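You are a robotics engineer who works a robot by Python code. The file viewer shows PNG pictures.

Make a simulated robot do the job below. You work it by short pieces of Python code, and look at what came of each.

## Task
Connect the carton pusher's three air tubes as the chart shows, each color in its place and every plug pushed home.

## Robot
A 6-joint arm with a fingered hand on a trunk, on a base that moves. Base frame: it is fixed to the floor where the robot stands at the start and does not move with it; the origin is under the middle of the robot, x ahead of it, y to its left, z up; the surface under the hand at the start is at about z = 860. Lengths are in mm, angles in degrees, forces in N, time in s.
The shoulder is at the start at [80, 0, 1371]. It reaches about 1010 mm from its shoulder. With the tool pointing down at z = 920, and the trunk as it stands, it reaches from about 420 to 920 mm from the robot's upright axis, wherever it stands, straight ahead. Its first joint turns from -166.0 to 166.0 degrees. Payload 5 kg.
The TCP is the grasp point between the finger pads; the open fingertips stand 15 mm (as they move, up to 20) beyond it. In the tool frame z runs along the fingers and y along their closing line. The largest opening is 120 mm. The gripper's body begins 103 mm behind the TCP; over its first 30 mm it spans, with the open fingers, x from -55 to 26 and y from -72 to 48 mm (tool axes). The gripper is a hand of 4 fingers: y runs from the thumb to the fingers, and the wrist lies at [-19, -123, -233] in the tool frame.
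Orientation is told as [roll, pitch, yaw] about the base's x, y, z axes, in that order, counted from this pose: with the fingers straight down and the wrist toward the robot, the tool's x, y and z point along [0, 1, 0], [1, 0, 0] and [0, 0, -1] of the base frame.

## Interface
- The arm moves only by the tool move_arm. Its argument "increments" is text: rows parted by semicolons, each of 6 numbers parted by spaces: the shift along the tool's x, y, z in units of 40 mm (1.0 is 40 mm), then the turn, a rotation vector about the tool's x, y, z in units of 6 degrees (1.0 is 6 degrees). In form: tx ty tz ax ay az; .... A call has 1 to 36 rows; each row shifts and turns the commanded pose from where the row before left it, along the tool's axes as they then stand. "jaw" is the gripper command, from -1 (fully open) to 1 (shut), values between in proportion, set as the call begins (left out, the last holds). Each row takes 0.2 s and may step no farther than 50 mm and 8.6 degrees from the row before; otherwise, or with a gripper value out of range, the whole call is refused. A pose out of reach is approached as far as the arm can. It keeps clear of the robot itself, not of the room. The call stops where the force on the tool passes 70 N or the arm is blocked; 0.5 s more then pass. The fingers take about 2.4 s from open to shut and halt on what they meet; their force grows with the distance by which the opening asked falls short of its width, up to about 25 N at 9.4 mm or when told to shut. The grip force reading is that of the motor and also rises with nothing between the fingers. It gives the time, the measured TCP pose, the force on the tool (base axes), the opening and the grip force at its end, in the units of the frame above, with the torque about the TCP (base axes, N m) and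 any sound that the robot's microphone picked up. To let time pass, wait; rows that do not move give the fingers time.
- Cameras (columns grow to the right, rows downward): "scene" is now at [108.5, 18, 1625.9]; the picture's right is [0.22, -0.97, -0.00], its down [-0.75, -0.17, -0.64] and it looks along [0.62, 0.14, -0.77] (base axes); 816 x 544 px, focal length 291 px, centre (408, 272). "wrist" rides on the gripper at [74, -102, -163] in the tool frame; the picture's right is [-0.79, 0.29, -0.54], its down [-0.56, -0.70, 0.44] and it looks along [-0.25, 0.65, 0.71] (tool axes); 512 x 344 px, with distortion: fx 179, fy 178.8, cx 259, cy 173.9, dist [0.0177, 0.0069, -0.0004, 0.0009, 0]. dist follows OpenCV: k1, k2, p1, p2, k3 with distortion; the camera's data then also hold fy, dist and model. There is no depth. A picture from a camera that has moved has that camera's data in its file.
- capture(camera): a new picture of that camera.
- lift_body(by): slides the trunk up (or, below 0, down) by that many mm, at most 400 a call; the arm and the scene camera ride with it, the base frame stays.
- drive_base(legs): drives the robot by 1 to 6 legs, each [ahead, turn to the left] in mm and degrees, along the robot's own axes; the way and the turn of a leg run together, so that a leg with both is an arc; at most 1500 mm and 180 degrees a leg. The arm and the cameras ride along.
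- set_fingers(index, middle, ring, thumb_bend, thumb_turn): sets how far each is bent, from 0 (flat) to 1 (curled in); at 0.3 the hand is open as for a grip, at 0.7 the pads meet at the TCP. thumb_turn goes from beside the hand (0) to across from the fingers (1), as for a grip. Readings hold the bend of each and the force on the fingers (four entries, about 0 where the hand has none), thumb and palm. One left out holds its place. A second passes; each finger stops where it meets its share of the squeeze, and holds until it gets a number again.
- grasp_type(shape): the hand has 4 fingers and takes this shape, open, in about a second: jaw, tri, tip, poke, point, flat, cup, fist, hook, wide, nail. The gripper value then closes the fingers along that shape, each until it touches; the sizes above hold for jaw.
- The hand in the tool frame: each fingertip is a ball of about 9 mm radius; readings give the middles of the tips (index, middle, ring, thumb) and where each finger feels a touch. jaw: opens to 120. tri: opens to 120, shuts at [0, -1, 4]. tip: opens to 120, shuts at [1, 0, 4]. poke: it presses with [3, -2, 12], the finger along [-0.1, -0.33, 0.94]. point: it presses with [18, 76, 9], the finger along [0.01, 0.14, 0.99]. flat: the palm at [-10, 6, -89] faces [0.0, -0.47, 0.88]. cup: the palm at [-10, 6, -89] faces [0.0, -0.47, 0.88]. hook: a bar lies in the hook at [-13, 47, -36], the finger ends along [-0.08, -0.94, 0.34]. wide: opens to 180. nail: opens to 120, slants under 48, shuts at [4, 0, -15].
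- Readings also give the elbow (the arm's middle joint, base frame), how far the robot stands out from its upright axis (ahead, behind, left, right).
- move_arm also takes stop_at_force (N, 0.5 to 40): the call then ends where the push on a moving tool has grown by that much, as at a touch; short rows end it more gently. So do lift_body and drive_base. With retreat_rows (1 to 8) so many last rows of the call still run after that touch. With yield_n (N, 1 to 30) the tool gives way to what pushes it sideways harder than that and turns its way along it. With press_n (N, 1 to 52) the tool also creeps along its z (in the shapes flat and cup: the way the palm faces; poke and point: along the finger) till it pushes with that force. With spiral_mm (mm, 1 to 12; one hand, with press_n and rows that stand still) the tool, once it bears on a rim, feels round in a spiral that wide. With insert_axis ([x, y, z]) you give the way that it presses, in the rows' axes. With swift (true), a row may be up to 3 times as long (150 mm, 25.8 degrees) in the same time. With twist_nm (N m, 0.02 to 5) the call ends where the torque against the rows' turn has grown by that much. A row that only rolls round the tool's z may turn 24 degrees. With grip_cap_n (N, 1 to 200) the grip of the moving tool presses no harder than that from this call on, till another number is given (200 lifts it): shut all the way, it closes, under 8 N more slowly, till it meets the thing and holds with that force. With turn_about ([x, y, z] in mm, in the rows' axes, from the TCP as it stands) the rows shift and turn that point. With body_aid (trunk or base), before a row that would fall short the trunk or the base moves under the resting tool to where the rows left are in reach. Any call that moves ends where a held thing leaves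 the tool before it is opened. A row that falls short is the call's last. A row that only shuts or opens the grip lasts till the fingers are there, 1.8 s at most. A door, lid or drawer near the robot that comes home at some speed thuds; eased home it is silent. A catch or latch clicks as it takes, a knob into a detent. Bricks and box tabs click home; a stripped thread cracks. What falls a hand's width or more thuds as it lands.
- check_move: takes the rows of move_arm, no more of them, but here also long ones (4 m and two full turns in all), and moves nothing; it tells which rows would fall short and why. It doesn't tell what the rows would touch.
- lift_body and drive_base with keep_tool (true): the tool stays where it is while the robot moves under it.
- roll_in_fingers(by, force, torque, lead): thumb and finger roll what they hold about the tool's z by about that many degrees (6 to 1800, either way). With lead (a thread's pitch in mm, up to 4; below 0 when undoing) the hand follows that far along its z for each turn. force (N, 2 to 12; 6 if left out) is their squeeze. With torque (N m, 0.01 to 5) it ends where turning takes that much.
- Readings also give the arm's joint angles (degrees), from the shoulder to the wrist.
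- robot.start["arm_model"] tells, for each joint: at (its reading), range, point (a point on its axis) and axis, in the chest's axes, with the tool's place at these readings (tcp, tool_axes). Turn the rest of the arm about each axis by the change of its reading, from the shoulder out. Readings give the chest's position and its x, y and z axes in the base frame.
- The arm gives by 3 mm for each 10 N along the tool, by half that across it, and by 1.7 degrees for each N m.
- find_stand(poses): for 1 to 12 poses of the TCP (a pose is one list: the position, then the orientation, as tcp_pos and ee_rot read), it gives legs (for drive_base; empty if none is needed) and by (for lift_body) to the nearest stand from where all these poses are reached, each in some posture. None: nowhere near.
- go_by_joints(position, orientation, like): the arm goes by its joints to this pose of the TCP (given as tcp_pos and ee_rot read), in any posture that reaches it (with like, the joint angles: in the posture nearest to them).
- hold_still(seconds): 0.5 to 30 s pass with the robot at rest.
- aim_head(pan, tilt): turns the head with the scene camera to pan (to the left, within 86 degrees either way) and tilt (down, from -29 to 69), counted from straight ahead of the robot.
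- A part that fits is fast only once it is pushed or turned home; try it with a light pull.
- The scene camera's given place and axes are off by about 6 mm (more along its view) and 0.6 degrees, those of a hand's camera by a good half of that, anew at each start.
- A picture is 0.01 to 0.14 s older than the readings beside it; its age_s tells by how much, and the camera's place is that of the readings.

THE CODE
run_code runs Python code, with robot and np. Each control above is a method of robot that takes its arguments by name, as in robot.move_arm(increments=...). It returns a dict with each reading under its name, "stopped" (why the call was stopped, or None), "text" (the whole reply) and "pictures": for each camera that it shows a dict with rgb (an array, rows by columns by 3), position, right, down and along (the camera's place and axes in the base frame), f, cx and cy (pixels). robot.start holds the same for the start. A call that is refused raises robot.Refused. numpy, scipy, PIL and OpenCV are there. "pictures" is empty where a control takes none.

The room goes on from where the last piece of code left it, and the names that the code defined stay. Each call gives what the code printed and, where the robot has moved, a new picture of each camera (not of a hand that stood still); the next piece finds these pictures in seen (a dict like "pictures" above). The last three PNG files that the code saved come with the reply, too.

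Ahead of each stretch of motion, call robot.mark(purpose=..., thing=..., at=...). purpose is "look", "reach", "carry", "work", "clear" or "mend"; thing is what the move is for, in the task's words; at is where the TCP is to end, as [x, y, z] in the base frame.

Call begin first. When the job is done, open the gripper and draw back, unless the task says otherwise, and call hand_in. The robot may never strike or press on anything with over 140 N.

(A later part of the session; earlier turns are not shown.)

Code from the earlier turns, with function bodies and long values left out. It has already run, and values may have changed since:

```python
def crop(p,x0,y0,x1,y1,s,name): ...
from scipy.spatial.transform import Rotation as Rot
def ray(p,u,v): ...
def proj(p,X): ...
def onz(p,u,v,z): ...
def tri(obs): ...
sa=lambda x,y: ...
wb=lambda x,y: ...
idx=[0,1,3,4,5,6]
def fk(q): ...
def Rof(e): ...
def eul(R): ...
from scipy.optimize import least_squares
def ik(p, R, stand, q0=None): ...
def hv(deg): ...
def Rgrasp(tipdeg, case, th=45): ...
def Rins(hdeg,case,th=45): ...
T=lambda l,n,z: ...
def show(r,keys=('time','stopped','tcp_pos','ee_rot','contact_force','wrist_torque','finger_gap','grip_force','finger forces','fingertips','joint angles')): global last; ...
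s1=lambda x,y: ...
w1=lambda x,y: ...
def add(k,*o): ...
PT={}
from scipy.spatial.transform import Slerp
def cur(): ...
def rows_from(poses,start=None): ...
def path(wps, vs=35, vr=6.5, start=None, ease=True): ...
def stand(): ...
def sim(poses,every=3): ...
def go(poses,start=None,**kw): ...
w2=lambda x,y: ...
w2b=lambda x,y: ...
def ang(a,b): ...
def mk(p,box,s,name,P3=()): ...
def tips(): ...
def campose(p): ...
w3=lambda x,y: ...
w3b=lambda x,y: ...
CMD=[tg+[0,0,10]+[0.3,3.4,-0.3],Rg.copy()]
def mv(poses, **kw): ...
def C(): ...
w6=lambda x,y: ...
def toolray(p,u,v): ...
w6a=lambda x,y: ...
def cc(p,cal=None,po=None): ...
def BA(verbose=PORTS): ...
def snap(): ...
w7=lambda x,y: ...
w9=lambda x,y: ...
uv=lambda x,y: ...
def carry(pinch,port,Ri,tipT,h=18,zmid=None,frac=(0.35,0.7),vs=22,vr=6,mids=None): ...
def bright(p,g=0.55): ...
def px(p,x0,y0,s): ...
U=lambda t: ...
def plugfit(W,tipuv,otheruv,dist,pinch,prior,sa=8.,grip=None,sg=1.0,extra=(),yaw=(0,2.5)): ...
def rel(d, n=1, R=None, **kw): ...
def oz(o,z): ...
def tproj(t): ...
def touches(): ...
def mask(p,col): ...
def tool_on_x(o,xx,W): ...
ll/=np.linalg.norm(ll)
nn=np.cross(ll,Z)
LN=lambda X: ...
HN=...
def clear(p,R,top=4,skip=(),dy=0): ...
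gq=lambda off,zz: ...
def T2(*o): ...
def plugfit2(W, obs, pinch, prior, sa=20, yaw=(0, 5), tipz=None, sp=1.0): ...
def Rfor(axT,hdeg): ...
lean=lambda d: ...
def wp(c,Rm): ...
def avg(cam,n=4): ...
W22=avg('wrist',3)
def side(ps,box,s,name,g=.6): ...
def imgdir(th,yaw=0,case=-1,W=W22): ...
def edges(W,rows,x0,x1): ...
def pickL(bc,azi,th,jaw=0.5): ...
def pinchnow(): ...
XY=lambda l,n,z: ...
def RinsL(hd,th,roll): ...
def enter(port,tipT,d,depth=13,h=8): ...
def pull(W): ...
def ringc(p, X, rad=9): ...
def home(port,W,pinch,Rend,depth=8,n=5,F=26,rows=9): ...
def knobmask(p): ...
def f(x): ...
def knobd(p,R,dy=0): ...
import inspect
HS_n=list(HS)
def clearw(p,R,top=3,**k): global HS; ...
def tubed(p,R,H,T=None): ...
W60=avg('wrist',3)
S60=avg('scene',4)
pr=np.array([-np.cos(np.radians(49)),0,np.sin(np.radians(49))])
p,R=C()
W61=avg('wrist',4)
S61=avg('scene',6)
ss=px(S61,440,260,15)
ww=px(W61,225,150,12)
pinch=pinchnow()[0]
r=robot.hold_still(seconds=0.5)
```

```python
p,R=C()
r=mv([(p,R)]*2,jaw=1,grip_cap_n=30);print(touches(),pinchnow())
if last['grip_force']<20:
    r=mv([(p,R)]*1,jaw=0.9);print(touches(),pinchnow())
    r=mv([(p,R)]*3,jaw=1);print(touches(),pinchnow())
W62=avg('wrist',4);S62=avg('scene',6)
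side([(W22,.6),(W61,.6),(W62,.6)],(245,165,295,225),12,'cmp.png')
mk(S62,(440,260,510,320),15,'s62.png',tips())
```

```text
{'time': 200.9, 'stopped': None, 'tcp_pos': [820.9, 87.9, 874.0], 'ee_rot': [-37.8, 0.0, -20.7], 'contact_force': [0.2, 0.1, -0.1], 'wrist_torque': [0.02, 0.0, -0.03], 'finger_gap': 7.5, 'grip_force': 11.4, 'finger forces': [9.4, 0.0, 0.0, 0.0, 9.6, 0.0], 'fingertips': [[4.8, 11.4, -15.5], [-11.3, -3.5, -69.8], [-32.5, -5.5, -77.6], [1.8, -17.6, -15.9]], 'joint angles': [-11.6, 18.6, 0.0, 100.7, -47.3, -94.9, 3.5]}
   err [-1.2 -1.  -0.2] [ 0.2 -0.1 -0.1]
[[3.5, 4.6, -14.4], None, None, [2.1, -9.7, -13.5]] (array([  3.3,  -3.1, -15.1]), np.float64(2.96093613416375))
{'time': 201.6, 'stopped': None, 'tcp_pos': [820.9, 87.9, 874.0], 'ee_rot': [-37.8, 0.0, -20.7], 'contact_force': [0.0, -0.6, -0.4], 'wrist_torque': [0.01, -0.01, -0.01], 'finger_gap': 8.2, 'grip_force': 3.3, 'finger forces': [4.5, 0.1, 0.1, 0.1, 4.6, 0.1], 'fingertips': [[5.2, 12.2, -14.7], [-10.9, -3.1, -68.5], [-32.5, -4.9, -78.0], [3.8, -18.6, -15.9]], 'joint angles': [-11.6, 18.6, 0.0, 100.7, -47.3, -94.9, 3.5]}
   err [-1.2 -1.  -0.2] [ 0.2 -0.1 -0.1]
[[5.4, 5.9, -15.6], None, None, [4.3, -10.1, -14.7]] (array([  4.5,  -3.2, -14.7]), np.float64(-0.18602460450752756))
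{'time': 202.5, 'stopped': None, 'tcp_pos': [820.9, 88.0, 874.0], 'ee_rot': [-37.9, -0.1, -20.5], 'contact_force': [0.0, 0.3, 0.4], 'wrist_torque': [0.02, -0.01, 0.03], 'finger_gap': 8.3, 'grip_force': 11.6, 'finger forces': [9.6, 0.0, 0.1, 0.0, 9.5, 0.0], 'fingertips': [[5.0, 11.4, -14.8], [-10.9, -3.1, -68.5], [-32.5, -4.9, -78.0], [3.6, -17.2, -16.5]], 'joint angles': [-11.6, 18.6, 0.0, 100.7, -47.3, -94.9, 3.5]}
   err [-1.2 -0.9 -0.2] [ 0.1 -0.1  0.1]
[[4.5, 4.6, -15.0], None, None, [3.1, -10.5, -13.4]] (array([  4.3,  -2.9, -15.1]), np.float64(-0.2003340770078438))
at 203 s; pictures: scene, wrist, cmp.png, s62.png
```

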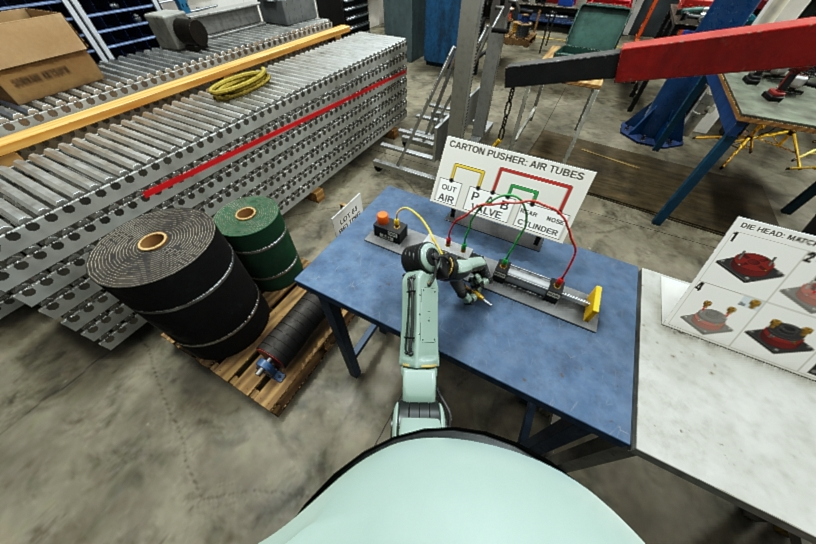

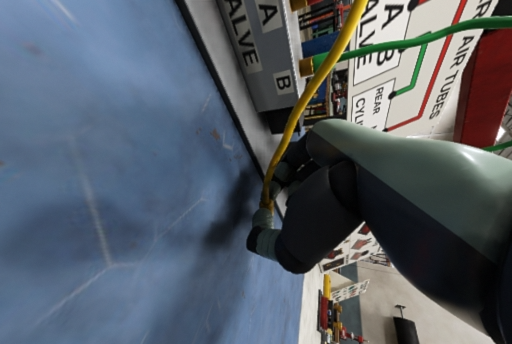

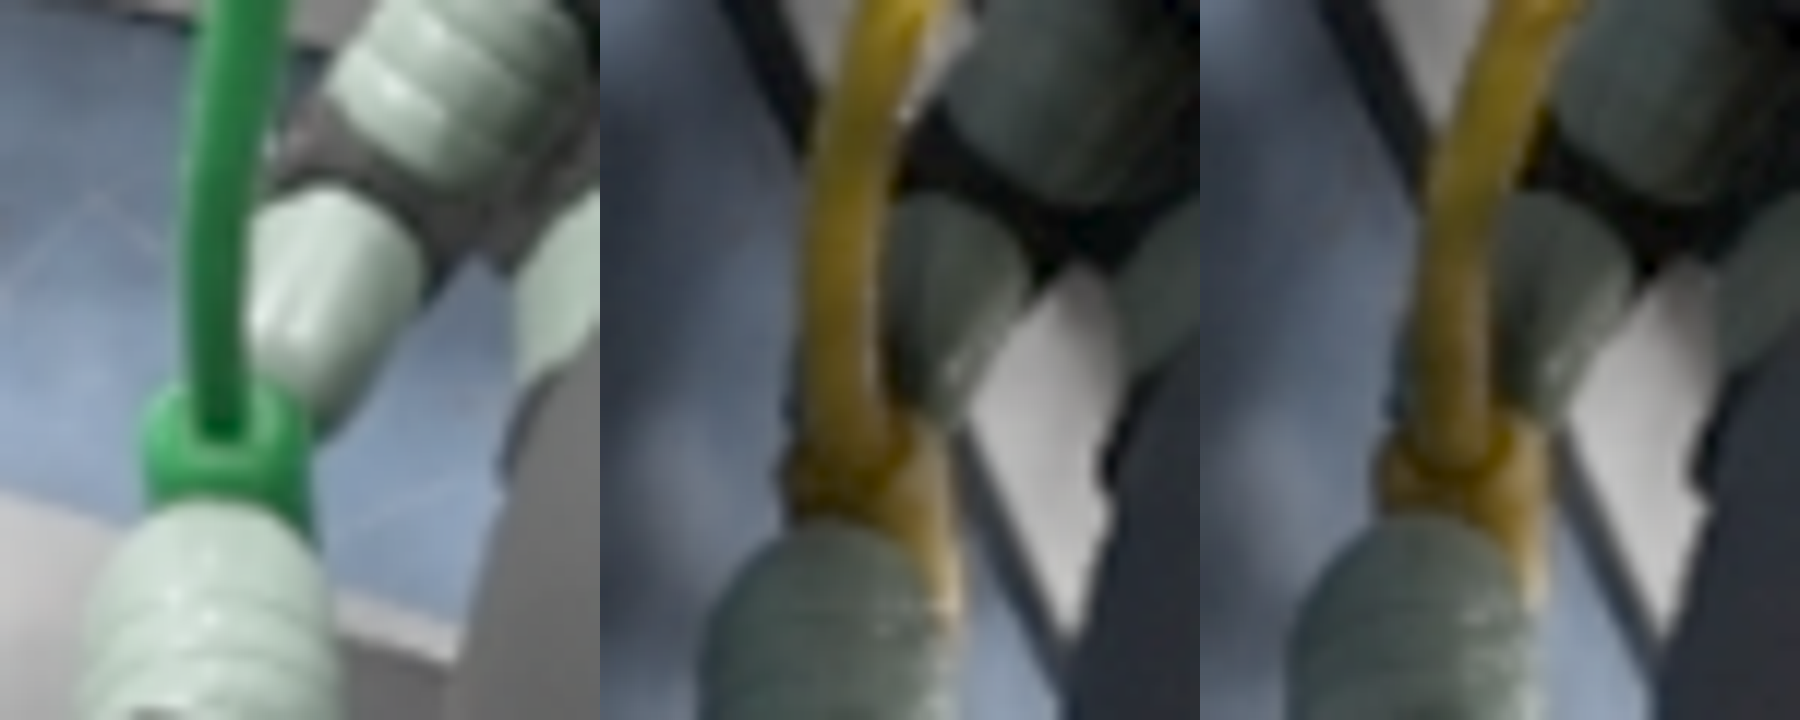

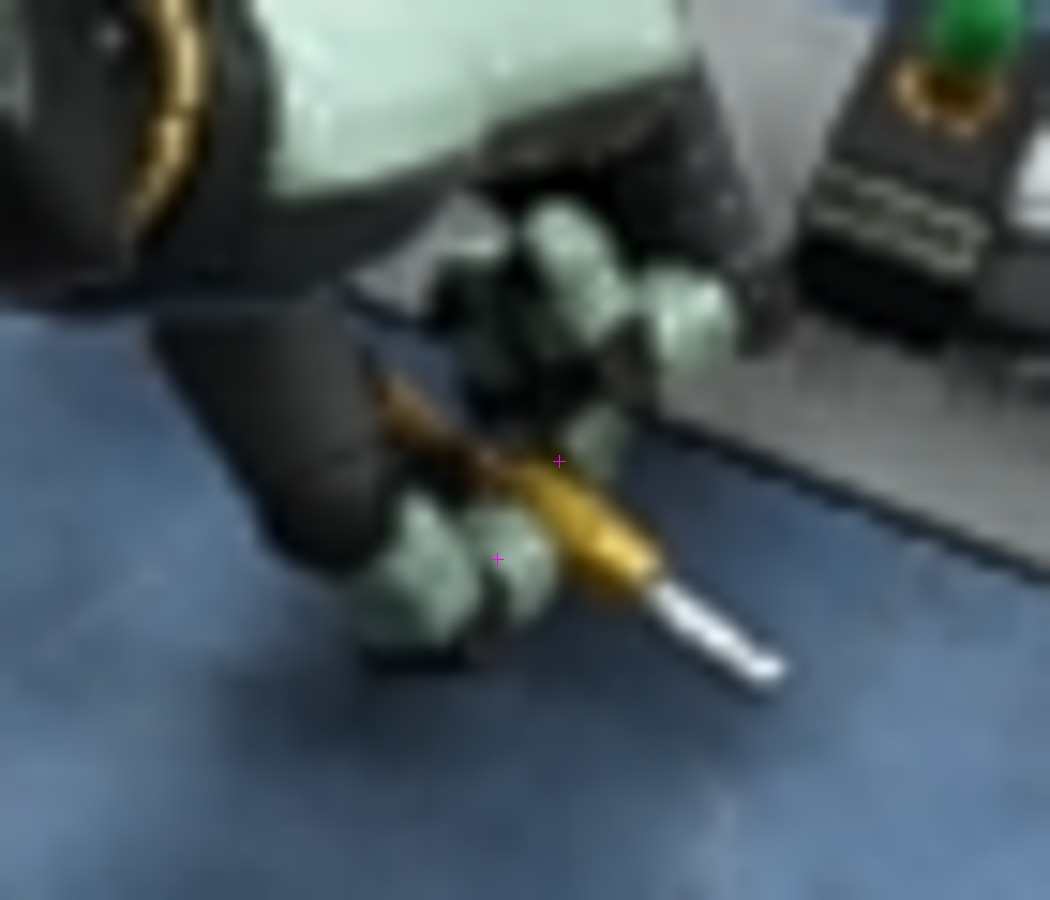

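```python
p,R=C();pg=p+[0,0,-12]+hv(249)*1.2
robot.mark(purpose='mend',thing='yellow tube, free plug: weak pinch',at=list(pg))
r=mv([(p+[0,0,-4],R),(p+[0,0,-9],R),(p+[0,0,-12],R)])
r=mv([(pg,R)]*2,jaw=0.68)
r=mv([(pg,R)]*5,jaw=1,grip_cap_n=7);print(touches(),pinchnow())
r=mv([(pg,R)]*4,jaw=1,grip_cap_n=200);print(touches(),pinchnow())
W63=avg('wrist',4);S63=avg('scene',6)
side([(W22,.6),(W61,.6),(W63,.6)],(245,165,295,225),12,'cmp.png')
mk(S63,(440,260,510,320),15,'s63.png',tips())
```

```text
{'time': 203.4, 'stopped': None, 'tcp_pos': [820.5, 87.6, 861.7], 'ee_rot': [-37.9, -0.1, -20.6], 'contact_force': [-0.7, -0.8, 0.2], 'wrist_torque': [-0.03, -0.03, 0.02], 'finger_gap': 8.2, 'grip_force': 10.5, 'finger forces': [9.6, 0.0, 0.0, 0.0, 9.6, 0.0], 'fingertips': [[5.0, 11.4, -14.8], [-10.9, -3.1, -68.5], [-32.5, -4.9, -78.0], [3.6, -17.2, -16.5]], 'joint angles': [-11.6, 18.0, 0.0, 99.5, -47.3, -93.7, 4.8]}
   err [-1.6 -1.3 -0.5] [ 0.1 -0.1 -0. ]
{'time': 204.3, 'stopped': None, 'tcp_pos': [820.6, 86.8, 861.4], 'ee_rot': [-37.9, -0.1, -20.5], 'contact_force': [-0.6, 0.4, 0.0], 'wrist_torque': [0.0, 0.01, 0.02], 'finger_gap': 12.7, 'grip_force': 0.2, 'finger forces': [0.0, 0.0, 0.1, 0.0, 0.0, 0.0], 'fingertips': [[4.7, 13.7, -14.8], [-10.9, -3.1, -68.5], [-32.5, -4.9, -78.0], [3.7, -19.8, -17.0]], 'joint angles': [-11.4, 17.8, 0.0, 99.8, -47.2, -93.6, 4.6]}
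   err [-1.1 -1.  -0.8] [ 0.1 -0.1  0.1]
{'time': 206.5, 'stopped': None, 'tcp_pos': [820.6, 86.8, 861.4], 'ee_rot': [-37.9, -0.1, -20.6], 'contact_force': [0.7, -1.3, 0.5], 'wrist_torque': [-0.03, -0.02, -0.02], 'finger_gap': 10.3, 'grip_force': 7.2, 'finger forces': [5.0, 0.0, 0.0, 0.1, 5.1, 0.0], 'fingertips': [[5.1, 12.2, -14.9], [-10.4, -3.2, -68.9], [-32.2, -5.5, -78.4], [3.2, -16.9, -16.6]], 'joint angles': [-11.4, 17.8, 0.0, 99.8, -47.2, -93.6, 4.6]}
   err [-1.1 -1.  -0.8] [ 0.1 -0.1 -0. ]
[[4.6, 6.0, -16.0], None, None, [1.8, -8.2, -13.3]] (array([  4.2,  -2.3, -15.2]), np.float64(0.7875212556708902))
{'time': 207.4, 'stopped': None, 'tcp_pos': [820.9, 87.1, 861.5], 'ee_rot': [-37.8, 0.0, -20.7], 'contact_force': [0.2, -0.5, 0.3], 'wrist_torque': [0.02, -0.03, 0.01], 'finger_gap': 5.6, 'grip_force': 25.1, 'finger forces': [24.9, 0.0, 0.0, 0.1, 24.1, 0.1], 'fingertips': [[4.8, 12.4, -13.8], [-10.4, -3.2, -68.9], [-32.8, -4.7, -76.7], [0.6, -15.5, -17.9]], 'joint angles': [-11.4, 17.8, 0.0, 99.8, -47.2, -93.6, 4.7]}
   err [-0.8 -0.7 -0.7] [ 0.2 -0.1 -0.1]
[[2.0, 6.5, -12.7], None, None, [-0.6, -8.9, -12.4]] (array([  2.7,  -1.5, -15.2]), np.float64(5.527540151656173))
at 208 s; pictures: scene, wrist, cmp.png, s63.png
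```

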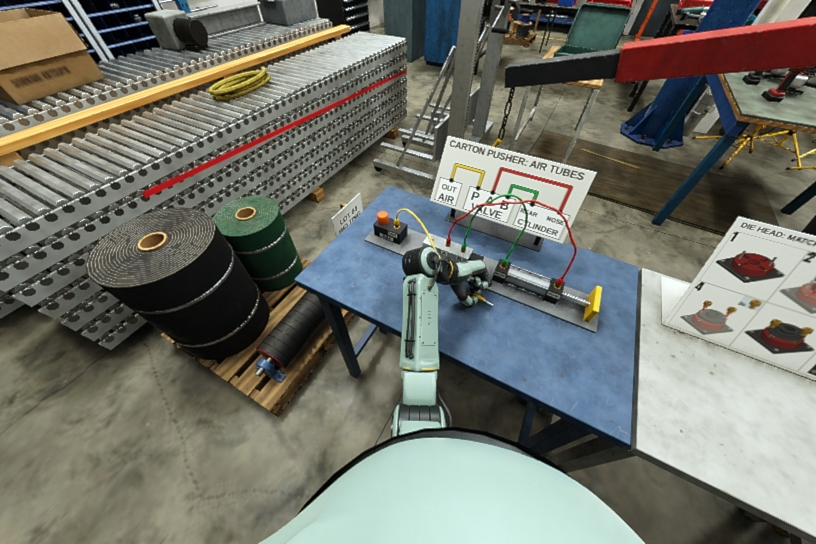

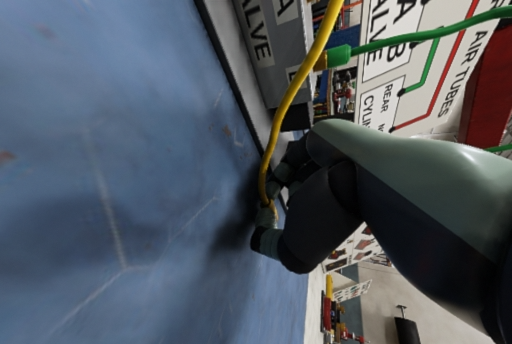

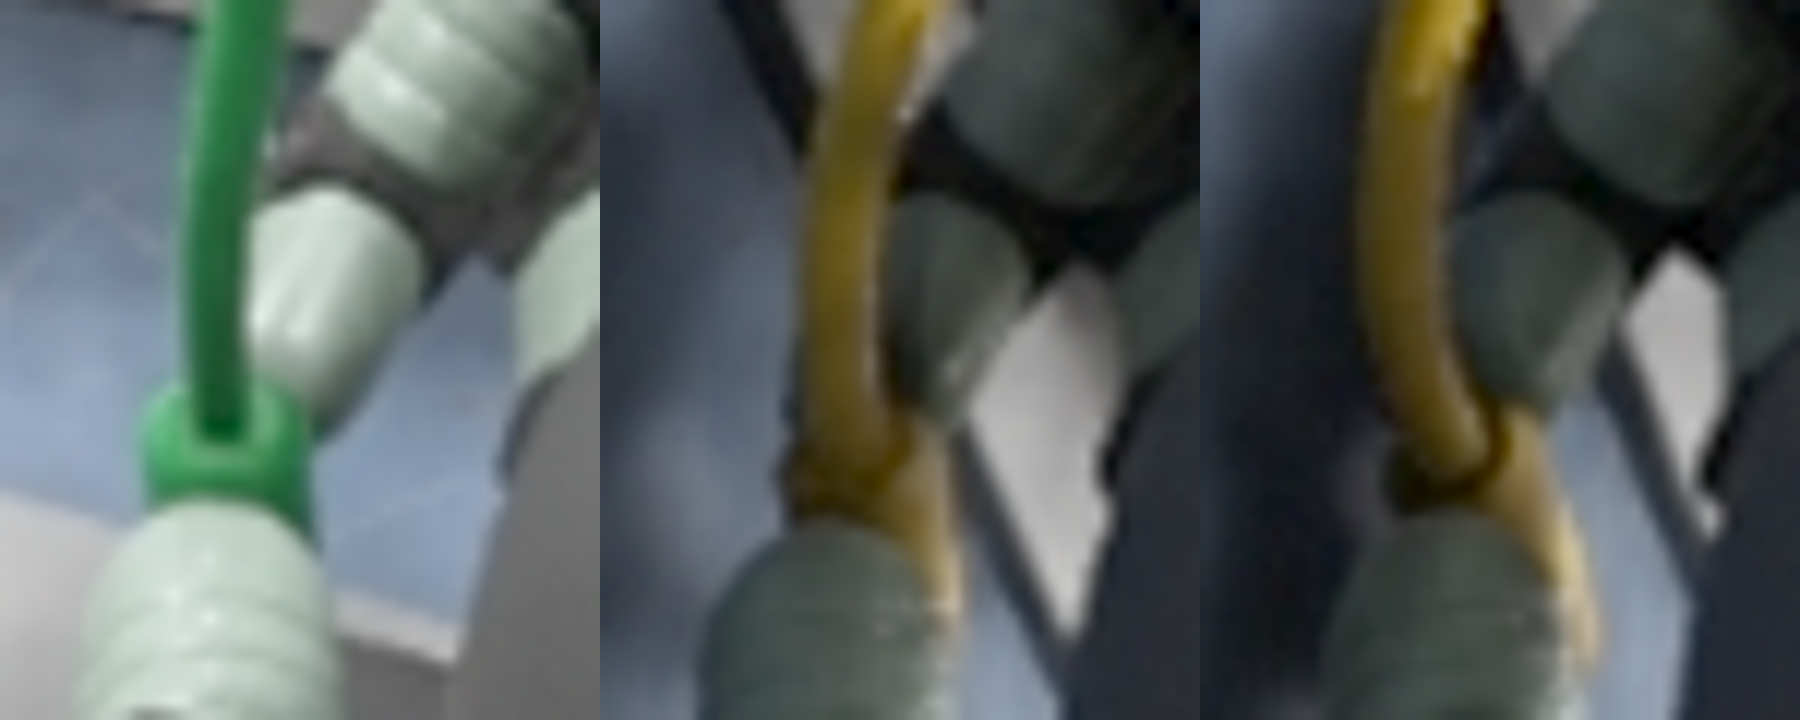

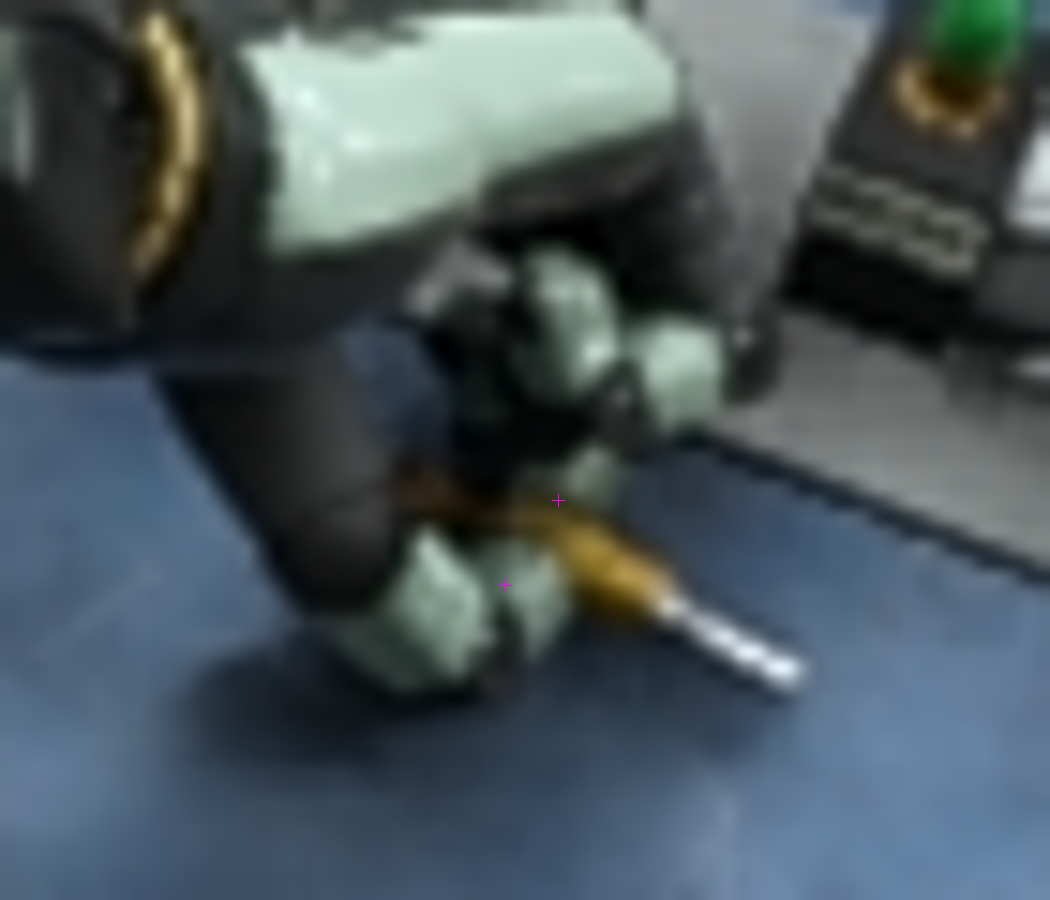

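```python
W63=avg('wrist',8)
side([(W60,.5),(W63,.5)],(252,188,286,228),24,'cmp.png')
```

```text
at 208 s; pictures: cmp.png
```

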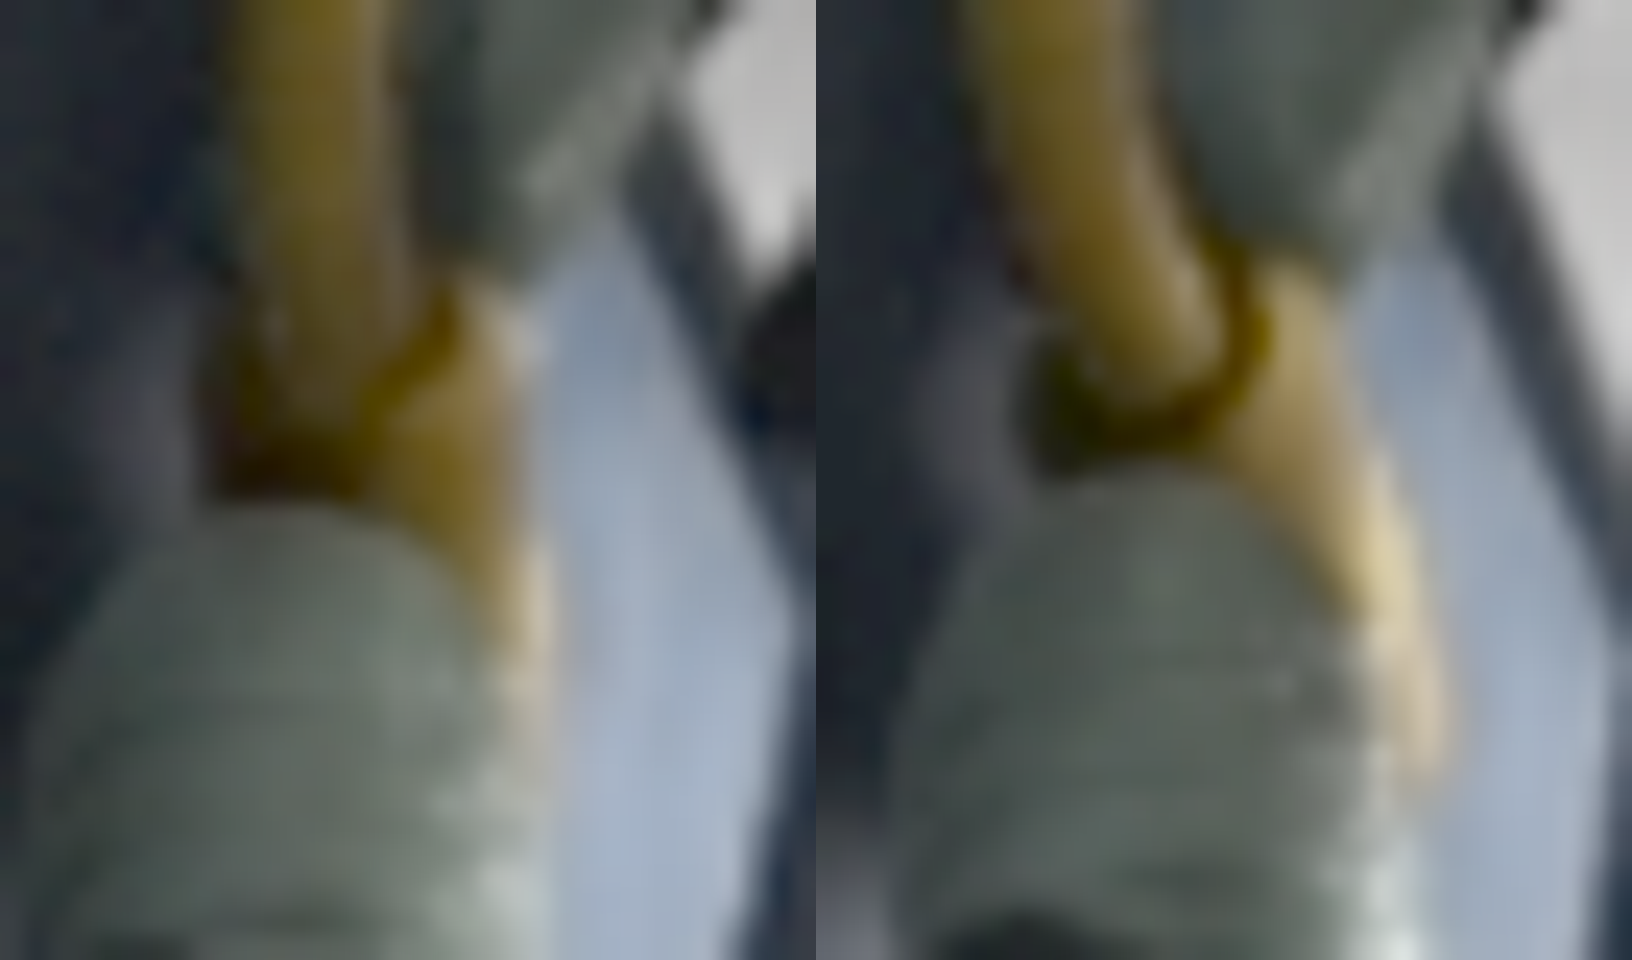

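```python
def plugfit3(W,obs,edge,pinch,prior,sa=20,yaw=(0,6),tipz=None,sp=1.5,grip=None,rad=7.9):
    a,Rr=campose(W);cw=cc(W)
    rays=[Rr.T@ray(cw,e[1],e[2]) for e in edge];o=Rr.T@(cw['position']-a)
    def f(x):
        u=x[3:]/np.linalg.norm(x[3:]);t=x[:3];d=pinch-t
        res=[(d-(d@u)*u)/sp,[np.linalg.norm(x[3:])-1],(u-prior)/np.radians(sa),[(np.degrees(u[1])-yaw[0])/yaw[1]]]
        for (p2,uu,vv),dd,s_ in obs: res.append((proj(cc(p2),a+Rr@(t-u*dd))-[uu,vv])/s_)
        for v in rays:
            n_=np.cross(v,u);n_/=np.linalg.norm(n_);res.append([(abs((t-o)@n_)-rad)/.4])
        if tipz: res.append([((a+Rr@t)[2]-tipz[0])/tipz[1]])
        if grip: res.append([((t-pinch)@u-grip[0])/grip[1]])
        return np.concatenate(res)
    s=least_squares(f,np.r_[pinch+52*prior,prior]);u=s.x[3:]/np.linalg.norm(s.x[3:])
    sd=np.sqrt(np.diag(np.linalg.inv(s.jac.T@s.jac)))
    with np.printoptions(precision=2): print('tip',s.x[:3],'sd',sd[:3],'theta',np.degrees(np.arctan2(u[2],abs(u[0]))).round(1),'yaw',np.degrees(np.arcsin(u[1])).round(1),'grip at',((s.x[:3]-pinch)@u).round(1),'off',(s.x[:3]-pinch)-((s.x[:3]-pinch)@u)*u,'cost',round(s.cost,2),'| base tip',a+Rr@s.x[:3],'axis',Rr@u)
    return s.x[:3],u
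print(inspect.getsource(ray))
ww=px(W60,252,188,24);ss=px(S60,440,260,15)
plugfit3(W60,[(ss(758,720),0,.5),(ss(628,617),30,.7),(ww(335,370),59.5,.8)],[ww(*u) for u in[(528,340),(537,450),(555,580),(570,700)]],np.array([3.9,-3.5,-15.4]),pr)
ww=px(W63,252,188,24);ss=px(S63,440,260,15);pinch=pinchnow()[0]
tipT,axT=plugfit3(W63,[(ss(805,682),0,.5),(ss(665,603),30,.7),(ww(339,345),59.5,.8)],[ww(*u) for u in[(519,320),(559,440),(604,570),(644,700)]],pinch,pr)
```

```text
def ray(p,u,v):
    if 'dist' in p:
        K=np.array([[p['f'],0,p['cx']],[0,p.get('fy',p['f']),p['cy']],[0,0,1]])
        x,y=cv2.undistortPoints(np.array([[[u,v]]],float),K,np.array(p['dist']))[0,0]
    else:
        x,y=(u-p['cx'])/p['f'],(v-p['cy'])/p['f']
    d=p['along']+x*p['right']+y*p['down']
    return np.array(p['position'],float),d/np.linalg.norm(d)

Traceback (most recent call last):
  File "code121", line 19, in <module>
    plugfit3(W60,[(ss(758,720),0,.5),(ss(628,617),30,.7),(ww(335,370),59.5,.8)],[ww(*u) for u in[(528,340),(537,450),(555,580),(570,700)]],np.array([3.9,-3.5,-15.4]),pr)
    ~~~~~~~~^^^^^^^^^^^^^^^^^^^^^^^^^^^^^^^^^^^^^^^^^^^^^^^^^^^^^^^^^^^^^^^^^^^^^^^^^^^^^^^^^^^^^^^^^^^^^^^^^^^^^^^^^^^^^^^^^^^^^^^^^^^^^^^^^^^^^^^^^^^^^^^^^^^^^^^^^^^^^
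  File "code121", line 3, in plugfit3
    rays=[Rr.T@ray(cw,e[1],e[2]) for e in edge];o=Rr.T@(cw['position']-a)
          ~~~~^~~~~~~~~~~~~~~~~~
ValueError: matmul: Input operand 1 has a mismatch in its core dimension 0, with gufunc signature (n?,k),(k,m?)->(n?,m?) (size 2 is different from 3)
at 208 s; pictures: none, as the robot has not moved
```

```python
def plugfit3(W,obs,edge,pinch,prior,sa=20,yaw=(0,6),tipz=None,sp=1.5,grip=None,rad=7.9):
    a,Rr=campose(W);cw=cc(W)
    rays=[Rr.T@ray(cw,e[1],e[2])[1] for e in edge];o=Rr.T@(cw['position']-a)
    def f(x):
        u=x[3:]/np.linalg.norm(x[3:]);t=x[:3];d=pinch-t
        res=[(d-(d@u)*u)/sp,[np.linalg.norm(x[3:])-1],(u-prior)/np.radians(sa),[(np.degrees(u[1])-yaw[0])/yaw[1]]]
        for (p2,uu,vv),dd,s_ in obs: res.append((proj(cc(p2),a+Rr@(t-u*dd))-[uu,vv])/s_)
        for v in rays:
            n_=np.cross(v,u);n_/=np.linalg.norm(n_);res.append([(abs((t-o)@n_)-rad)/.4])
        if tipz: res.append([((a+Rr@t)[2]-tipz[0])/tipz[1]])
        if grip: res.append([((t-pinch)@u-grip[0])/grip[1]])
        return np.concatenate(res)
    s=least_squares(f,np.r_[pinch+52*prior,prior]);u=s.x[3:]/np.linalg.norm(s.x[3:])
    sd=np.sqrt(np.diag(np.linalg.inv(s.jac.T@s.jac)))
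    with np.printoptions(precision=2): print('tip',s.x[:3],'sd',sd[:3],'theta',np.degrees(np.arctan2(u[2],abs(u[0]))).round(1),'yaw',np.degrees(np.arcsin(u[1])).round(1),'grip at',((s.x[:3]-pinch)@u).round(1),'off',(s.x[:3]-pinch)-((s.x[:3]-pinch)@u)*u,'cost',round(s.cost,2),'| base tip',a+Rr@s.x[:3],'axis',Rr@u)
    return s.x[:3],u
ww=px(W60,252,188,24);ss=px(S60,440,260,15)
plugfit3(W60,[(ss(758,720),0,.5),(ss(628,617),30,.7),(ww(335,370),59.5,.8)],[ww(*u) for u in[(528,340),(537,450),(555,580),(570,700)]],np.array([3.9,-3.5,-15.4]),pr)
ww=px(W63,252,188,24);ss=px(S63,440,260,15);pinch=pinchnow()[0]
tipT,axT=plugfit3(W63,[(ss(805,682),0,.5),(ss(665,603),30,.7),(ww(339,345),59.5,.8)],[ww(*u) for u in[(519,320),(559,440),(604,570),(644,700)]],pinch,pr)
```

```text
tip [-33.79  -8.91  22.6 ] sd [1.27 2.23 1.4 ] theta 45.9 yaw -6.6 grip at 53.8 off [-0.54  0.79 -0.39] cost 1.35 | base tip [798.39  53.73 865.42] axis [-0.45 -0.88 -0.14]
tip [-38.36  -1.9   19.21] sd [1.5  2.58 1.54] theta 39.8 yaw -1.4 grip at 53.6 off [0.12 0.92 0.17] cost 0.71 | base tip [803.53  46.72 871.63] axis [-0.37 -0.93 -0.03]
at 208 s; pictures: none, as the robot has not moved
```

```python
def axof(th,yaw=0): 
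    u=np.array([-np.cos(np.radians(th)),np.radians(yaw),np.sin(np.radians(th))]);return u/np.linalg.norm(u)
axT=axof(41,-1);tipT=pinch+53*axT
HS_c=list(HS_n)
for nm,seg in {'idx tip':([4.8,12,-14.5],[5,26,-24],9),'idx mid':([5,26,-24],[5,45,-43],11),'idx prox':([5,45,-43],[8,45,-90],12),'th tip':([1,-15.5,-17.5],[2,-41,-20],12),'th prox':([2,-41,-20],[3,-45,-61],15),'mid tip':([-11,-3,-69],[-12,0,-42],9.5),'mid mid':([-12,0,-42],[-13,36,-28],10.5),'mid prox':([-13,36,-28],[-14,40,-88],12),'ring tip':([-33,-5,-77],[-34,-4,-50],9.5),'ring mid':([-34,-4,-50],[-36,33,-32],10.5),'ring prox':([-36,33,-32],[-36,37,-90],12)}.items(): HS_c[HN.index(nm)]=seg
def vis(p,R,X,cam):
    best=(1e9,'')
    s=np.linspace(0.004,.5,250)[:,None];L=X+(cam-X)*s
    for nm,(u,v,rad) in zip(HN,HS_c):
        Y=p+(np.array(u,float)+np.linspace(0,1,9)[:,None]*(np.array(v,float)-u))@R.T
        d=np.linalg.norm(Y[:,None]-L[None],axis=2).min()-rad
        if d<best[0]: best=(round(float(d),1),nm)
    return best
cam=cc(S63)['position']
Rs=CMD[1]
for hd in(-28,-36,-44,-52,-60):
    Re=Rfor(axT,hd);pe=PT['P']+[0,0,12]-Re@tipT
    print(hd,vis(pe,Re,pe+Re@tipT,cam),vis(pe,Re,PT['P'],cam),ik(pe,Re,stand(),np.array([0,10,0,80,-50,-100,150.]))[0][idx])
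Re=Rfor(axT,-36);pe=PT['P']+[0,0,14]-Re@tipT
SL=Slerp([0,1],Rot.from_matrix([Rs,Re]));print('angle',np.degrees(Rot.from_matrix(Re@Rs.T).magnitude()))
PD=path([wp(XY(-125,-108,915),SL(.06).as_matrix()),wp(XY(-50,-112,985),SL(.42).as_matrix()),wp(XY(25,-75,1008),SL(.82).as_matrix()),(pe+[0,0,10]-nn*8,Re),(pe,Re)],start=C(),vs=20,vr=6)
print(len(PD));sim(PD,3)
for i,(p,R) in enumerate(PD):
    u=R@axT
    print(i,LN(p+R@pinch),'ax',np.round([u@ll,u@nn,u[2]],2),'cam',LN(p+R@[74,-102,-163]),vis(p,R,p+R@tipT,cam),clear(p,R,1,dy=-12))
```

```text
-28 (-5.4, 'ring mid') (-11.2, 'ring prox') [ -25.9   46.2   58.8  -61.3 -104.2  142.4]
-36 (-2.8, 'ring mid') (-10.0, 'ring prox') [ -25.9   52.8   45.8  -60.2 -107.9  152.2]
-44 (-2.2, 'mid prox') (-6.0, 'ring prox') [ -25.5   63.7   23.   -56.  -108.2  166.9]
-52 (-3.5, 'mid prox') (1.0, 'ring prox') [ -24.9   66.3   18.9  -52.9 -109.8  172. ]
-60 (-4.2, 'mid prox') (3.7, 'mid prox') [ -24.1   65.    23.7  -51.1 -113.7  172. ]
angle 126.6900526392544
25
0 [821.3  90.4 872.6] [-11.8  18.4 100.7 -47.8 -94.8   5.3] 0.0 elb [440.3 192.  936.2] wr [ 750.   253.6 1067.6]
3 [821.5 110.8 918.7] [ -14.6   20.5  105.2  -52.  -100.    14.2] 0.0 elb [451.9 203.1 942.6] wr [ 741.6  275.3 1109.3]
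6 [827.8 141.  948.6] [ -18.6   22.8  105.7  -57.7 -103.8   30.2] 0.0 elb [462.4 219.7 950.1] wr [ 738.3  309.4 1131.3]
9 [837.9 171.6 968.7] [ -22.5   25.5  103.3  -63.  -107.1   47.8] 0.0 elb [473.2 238.2 959.5] wr [ 741.6  346.2 1141.9]
12 [850.6 198.  980.9] [ -25.6   28.3   98.7  -67.  -110.    66.6] 0.0 elb [484.2 255.8 970.3] wr [ 751.2  380.3 1144.1]
15 [870.  223.4 990.3] [ -27.9   32.3   91.4  -69.2 -112.9   86.9] 0.0 elb [501.  274.9 987.2] wr [ 771.2  414.4 1143.7]
18 [897.2 239.4 994.8] [ -28.6   37.3   81.4  -68.7 -114.6  108.8] 0.0 elb [ 523.4  290.4 1010.1] wr [ 802.8  439.2 1139.5]
21 [951.6 244.6 989.8] [ -27.1   46.3   62.2  -64.1 -112.3  135.6] 0.0 elb [ 565.6  303.1 1057. ] wr [ 865.1  452.4 1128. ]
24 [984.  243.1 973.4] [ -25.9   52.8   46.1  -60.3 -108.1  151.9] 0.0 elb [ 592.8  308.3 1095.1] wr [ 901.9  454.1 1109.4]
0 [-134.8 -104.7  883. ] ax [-1.  -0.1 -0.1] cam [  20.6 -191.5  955.8] (42.1, 'th tip') [(10.2, 'th prox', 'table')]
1 [-129.7 -106.6  902.9] ax [-1.  -0.1 -0.1] cam [  27.2 -190.4  976.2] (42.2, 'th tip') [(28.9, 'th prox', 'table')]
2 [-123.6 -108.4  917.9] ax [-1.  -0.2 -0.1] cam [  34.8 -188.7  992. ] (42.3, 'th tip') [(39.4, 'mid prox', 'rear')]
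3 [-116.  -110.1  930.2] ax [-0.9 -0.2 -0.2] cam [  44.2 -185.  1005.9] (42.4, 'th tip') [(51.3, 'mid prox', 'rear')]
4 [-107.1 -111.3  941.5] ax [-0.9 -0.3 -0.2] cam [  54.5 -180.9 1019.3] (42.1, 'ring mid') [(55.6, 'idx prox', 'loopG')]
5 [ -97.2 -112.2  951.8] ax [-0.9 -0.3 -0.3] cam [  65.4 -176.5 1032. ] (40.6, 'ring mid') [(59.9, 'idx prox', 'loopG')]
6 [ -86.7 -112.8  961.1] ax [-0.9 -0.4 -0.4] cam [  76.5 -171.9 1044.1] (38.9, 'ring mid') [(64.4, 'idx prox', 'loopG')]
7 [ -76.  -113.   969.2] ax [-0.8 -0.4 -0.4] cam [  87.3 -167.1 1055.3] (37.0, 'ring mid') [(68.8, 'idx prox', 'loopG')]
8 [ -65.6 -112.9  976.2] ax [-0.8 -0.4 -0.5] cam [  97.3 -162.3 1065.8] (35.0, 'ring mid') [(72.0, 'idx prox', 'loopG')]
9 [ -55.8 -112.5  981.9] ax [-0.7 -0.4 -0.5] cam [ 106.3 -157.3 1075.2] (32.6, 'ring mid') [(75.2, 'idx prox', 'loopG')]
10 [ -47.  -111.7  986.5] ax [-0.7 -0.4 -0.6] cam [ 113.9 -152.4 1083.8] (30.0, 'ring mid') [(78.3, 'idx prox', 'loopG')]
11 [ -37.8 -110.5  990.6] ax [-0.6 -0.4 -0.7] cam [ 121.4 -147.4 1092.1] (27.1, 'ring mid') [(81.3, 'idx prox', 'loopG')]
12 [ -28.1 -108.7  994.6] ax [-0.6 -0.4 -0.7] cam [ 129.  -142.3 1100.3] (24.0, 'ring mid') [(83.8, 'idx prox', 'loopG')]
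13 [ -18.3 -106.3  998.2] ax [-0.5 -0.4 -0.8] cam [ 136.4 -136.8 1108.4] (20.8, 'ring mid') [(85.8, 'idx prox', 'loopG')]
14 [  -8.6 -103.  1001.3] ax [-0.5 -0.4 -0.8] cam [ 143.2 -131.  1116.1] (17.2, 'ring mid') [(85.6, 'idx tip', 'tubeA')]
15 [   0.7  -98.7 1004. ] ax [-0.4 -0.4 -0.8] cam [ 149.3 -124.7 1123.3] (13.5, 'ring mid') [(82.4, 'idx tip', 'tubeA')]
16 [   9.2  -93.3 1006.1] ax [-0.3 -0.3 -0.9] cam [ 154.4 -117.8 1129.9] (9.5, 'ring mid') [(78.6, 'idx tip', 'tubeA')]
17 [  16.8  -86.6 1007.4] ax [-0.3 -0.3 -0.9] cam [ 158.2 -110.2 1135.7] (5.2, 'ring mid') [(73.5, 'idx tip', 'tubeA')]
18 [  23.   -78.6 1008. ] ax [-0.2 -0.2 -0.9] cam [ 160.4 -101.7 1140.6] (1.0, 'ring mid') [(67.0, 'idx tip', 'tubeA')]
19 [  28.3  -67.6 1007.6] ax [-0.2 -0.2 -1. ] cam [ 161.6  -90.9 1144.3] (-4.0, 'ring prox') [(57.9, 'idx tip', 'tubeA')]
20 [  35.3  -49.8 1005.7] ax [-0.1 -0.1 -1. ] cam [ 164.3  -73.7 1146.4] (-9.2, 'ring prox') [(43.4, 'idx tip', 'tubeA')]
21 [  42.7  -29.3 1002.3] ax [-0.1 -0.1 -1. ] cam [ 167.2  -54.3 1146.8] (-9.4, 'ring prox') [(29.8, 'idx tip', 'tubeA')]
22 [ 48.7 -11.1 997.4] ax [-0. -0. -1.] cam [ 168.8  -37.9 1145.3] (-4.7, 'ring prox') [(22.3, 'idx mid', 'tubeA')]
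23 [ 50.6  -1.9 990.8] ax [-0.  0. -1.] cam [ 169.2  -29.3 1139.8] (-3.0, 'ring prox') [(16.5, 'idx mid', 'tubeA')]
24 [ 50.2   1.6 985.4] ax [-0.  0. -1.] cam [ 168.8  -25.8 1134.4] (-2.9, 'ring mid') [(13.4, 'idx mid', 'tubeA')]
at 208 s; pictures: none, as the robot has not moved
```

```python
PD=path([wp(XY(-124,-107,912),SL(.06).as_matrix()),wp(XY(-45,-105,965),SL(.42).as_matrix()),wp(XY(25,-72,992),SL(.76).as_matrix())],start=C(),vs=20,vr=6)
sim(PD,4);p,R=PD[-1];print(vis(p,R,p+R@tipT,cam),clear(p,R,2,dy=-12))
chk=robot.check_move(increments=rows_from(PD,C()));print(chk['text'][:300])
robot.mark(purpose='carry',thing='yellow tube, free plug to P',at=list(pe))
r=mv(PD);print(touches(),pinchnow())
W64=avg('wrist',8);S64=avg('scene',8)
side([(W63,.5),(W64,.7)],(252,188,286,228),24,'cmp.png')
a,Rr=campose(W64)
mk(S64,(400,205,470,265),16,'s64.png',tips()+[a+Rr@tipT])
```

```text
0 [821.7  90.8 872.7] [-11.9  18.4 100.6 -47.9 -94.8   5.4] 0.0 elb [440.7 192.2 936.4] wr [ 750.4  254.  1067.7]
4 [825.8 123.  921.7] [ -16.1   21.   104.5  -53.9 -100.6   21.4] 0.0 elb [453.6 208.5 944.1] wr [ 742.   288.7 1109.5]
8 [841.2 165.4 944.5] [ -21.4   24.1  101.4  -60.7 -104.5   45.5] 0.0 elb [467.  231.6 954.7] wr [ 746.6  337.9 1120.6]
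12 [862.4 201.2 962.3] [ -25.4   28.5   94.8  -65.8 -108.4   70.8] 0.0 elb [485.7 255.7 971.1] wr [ 762.9  383.8 1125.2]
16 [894.3 232.4 976.1] [ -27.8   35.    83.3  -67.6 -111.8   98.4] 0.0 elb [514.4 281.3 999.2] wr [ 796.8  426.6 1126.2]
18 [903.6 239.6 978.6] [ -28.2   37.    79.6  -67.5 -112.5  105.8] 0.0 elb [ 522.8  287.8 1008.5] wr [ 807.5  436.7 1125.8]
(4.9, 'ring mid') [(56.7, 'idx tip', 'tubeA'), (60.2, 'idx mid', 'tubeA')]
every row is in reach
fingertips at the last pose, as now bent (base frame): [[897.0, 231.0, 996.0], [862.0, 265.0, 1029.0], [839.0, 271.0, 1024.0], [898.0, 259.0, 989.0]]
{'time': 211.8, 'stopped': None, 'tcp_pos': [903.1, 238.0, 979.1], 'ee_rot': [30.8, -16.3, -102.6], 'contact_force': [-0.7, 0.6, -0.7], 'wrist_torque': [0.02, 0.0, -0.01], 'finger_gap': 6.8, 'grip_force': 25.0, 'finger forces': [22.5, 0.0, 0.0, 0.0, 22.1, 0.0], 'fingertips': [[6.4, 12.4, -14.4], [-10.4, -3.2, -68.9], [-33.1, -5.3, -77.3], [2.7, -15.7, -18.0]], 'joint angles': [-28.2, 36.9, 0.0, 79.8, -67.5, -112.5, 105.4]}
   err [-0.5 -1.6  0.5] [0.  0.3 0. ]
[[4.1, 6.3, -12.5], None, None, [2.0, -8.5, -13.0]] (array([  4.6,  -1.6, -15.6]), np.float64(4.476658748410617))
at 212 s; pictures: scene, wrist, cmp.png, s64.png
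```

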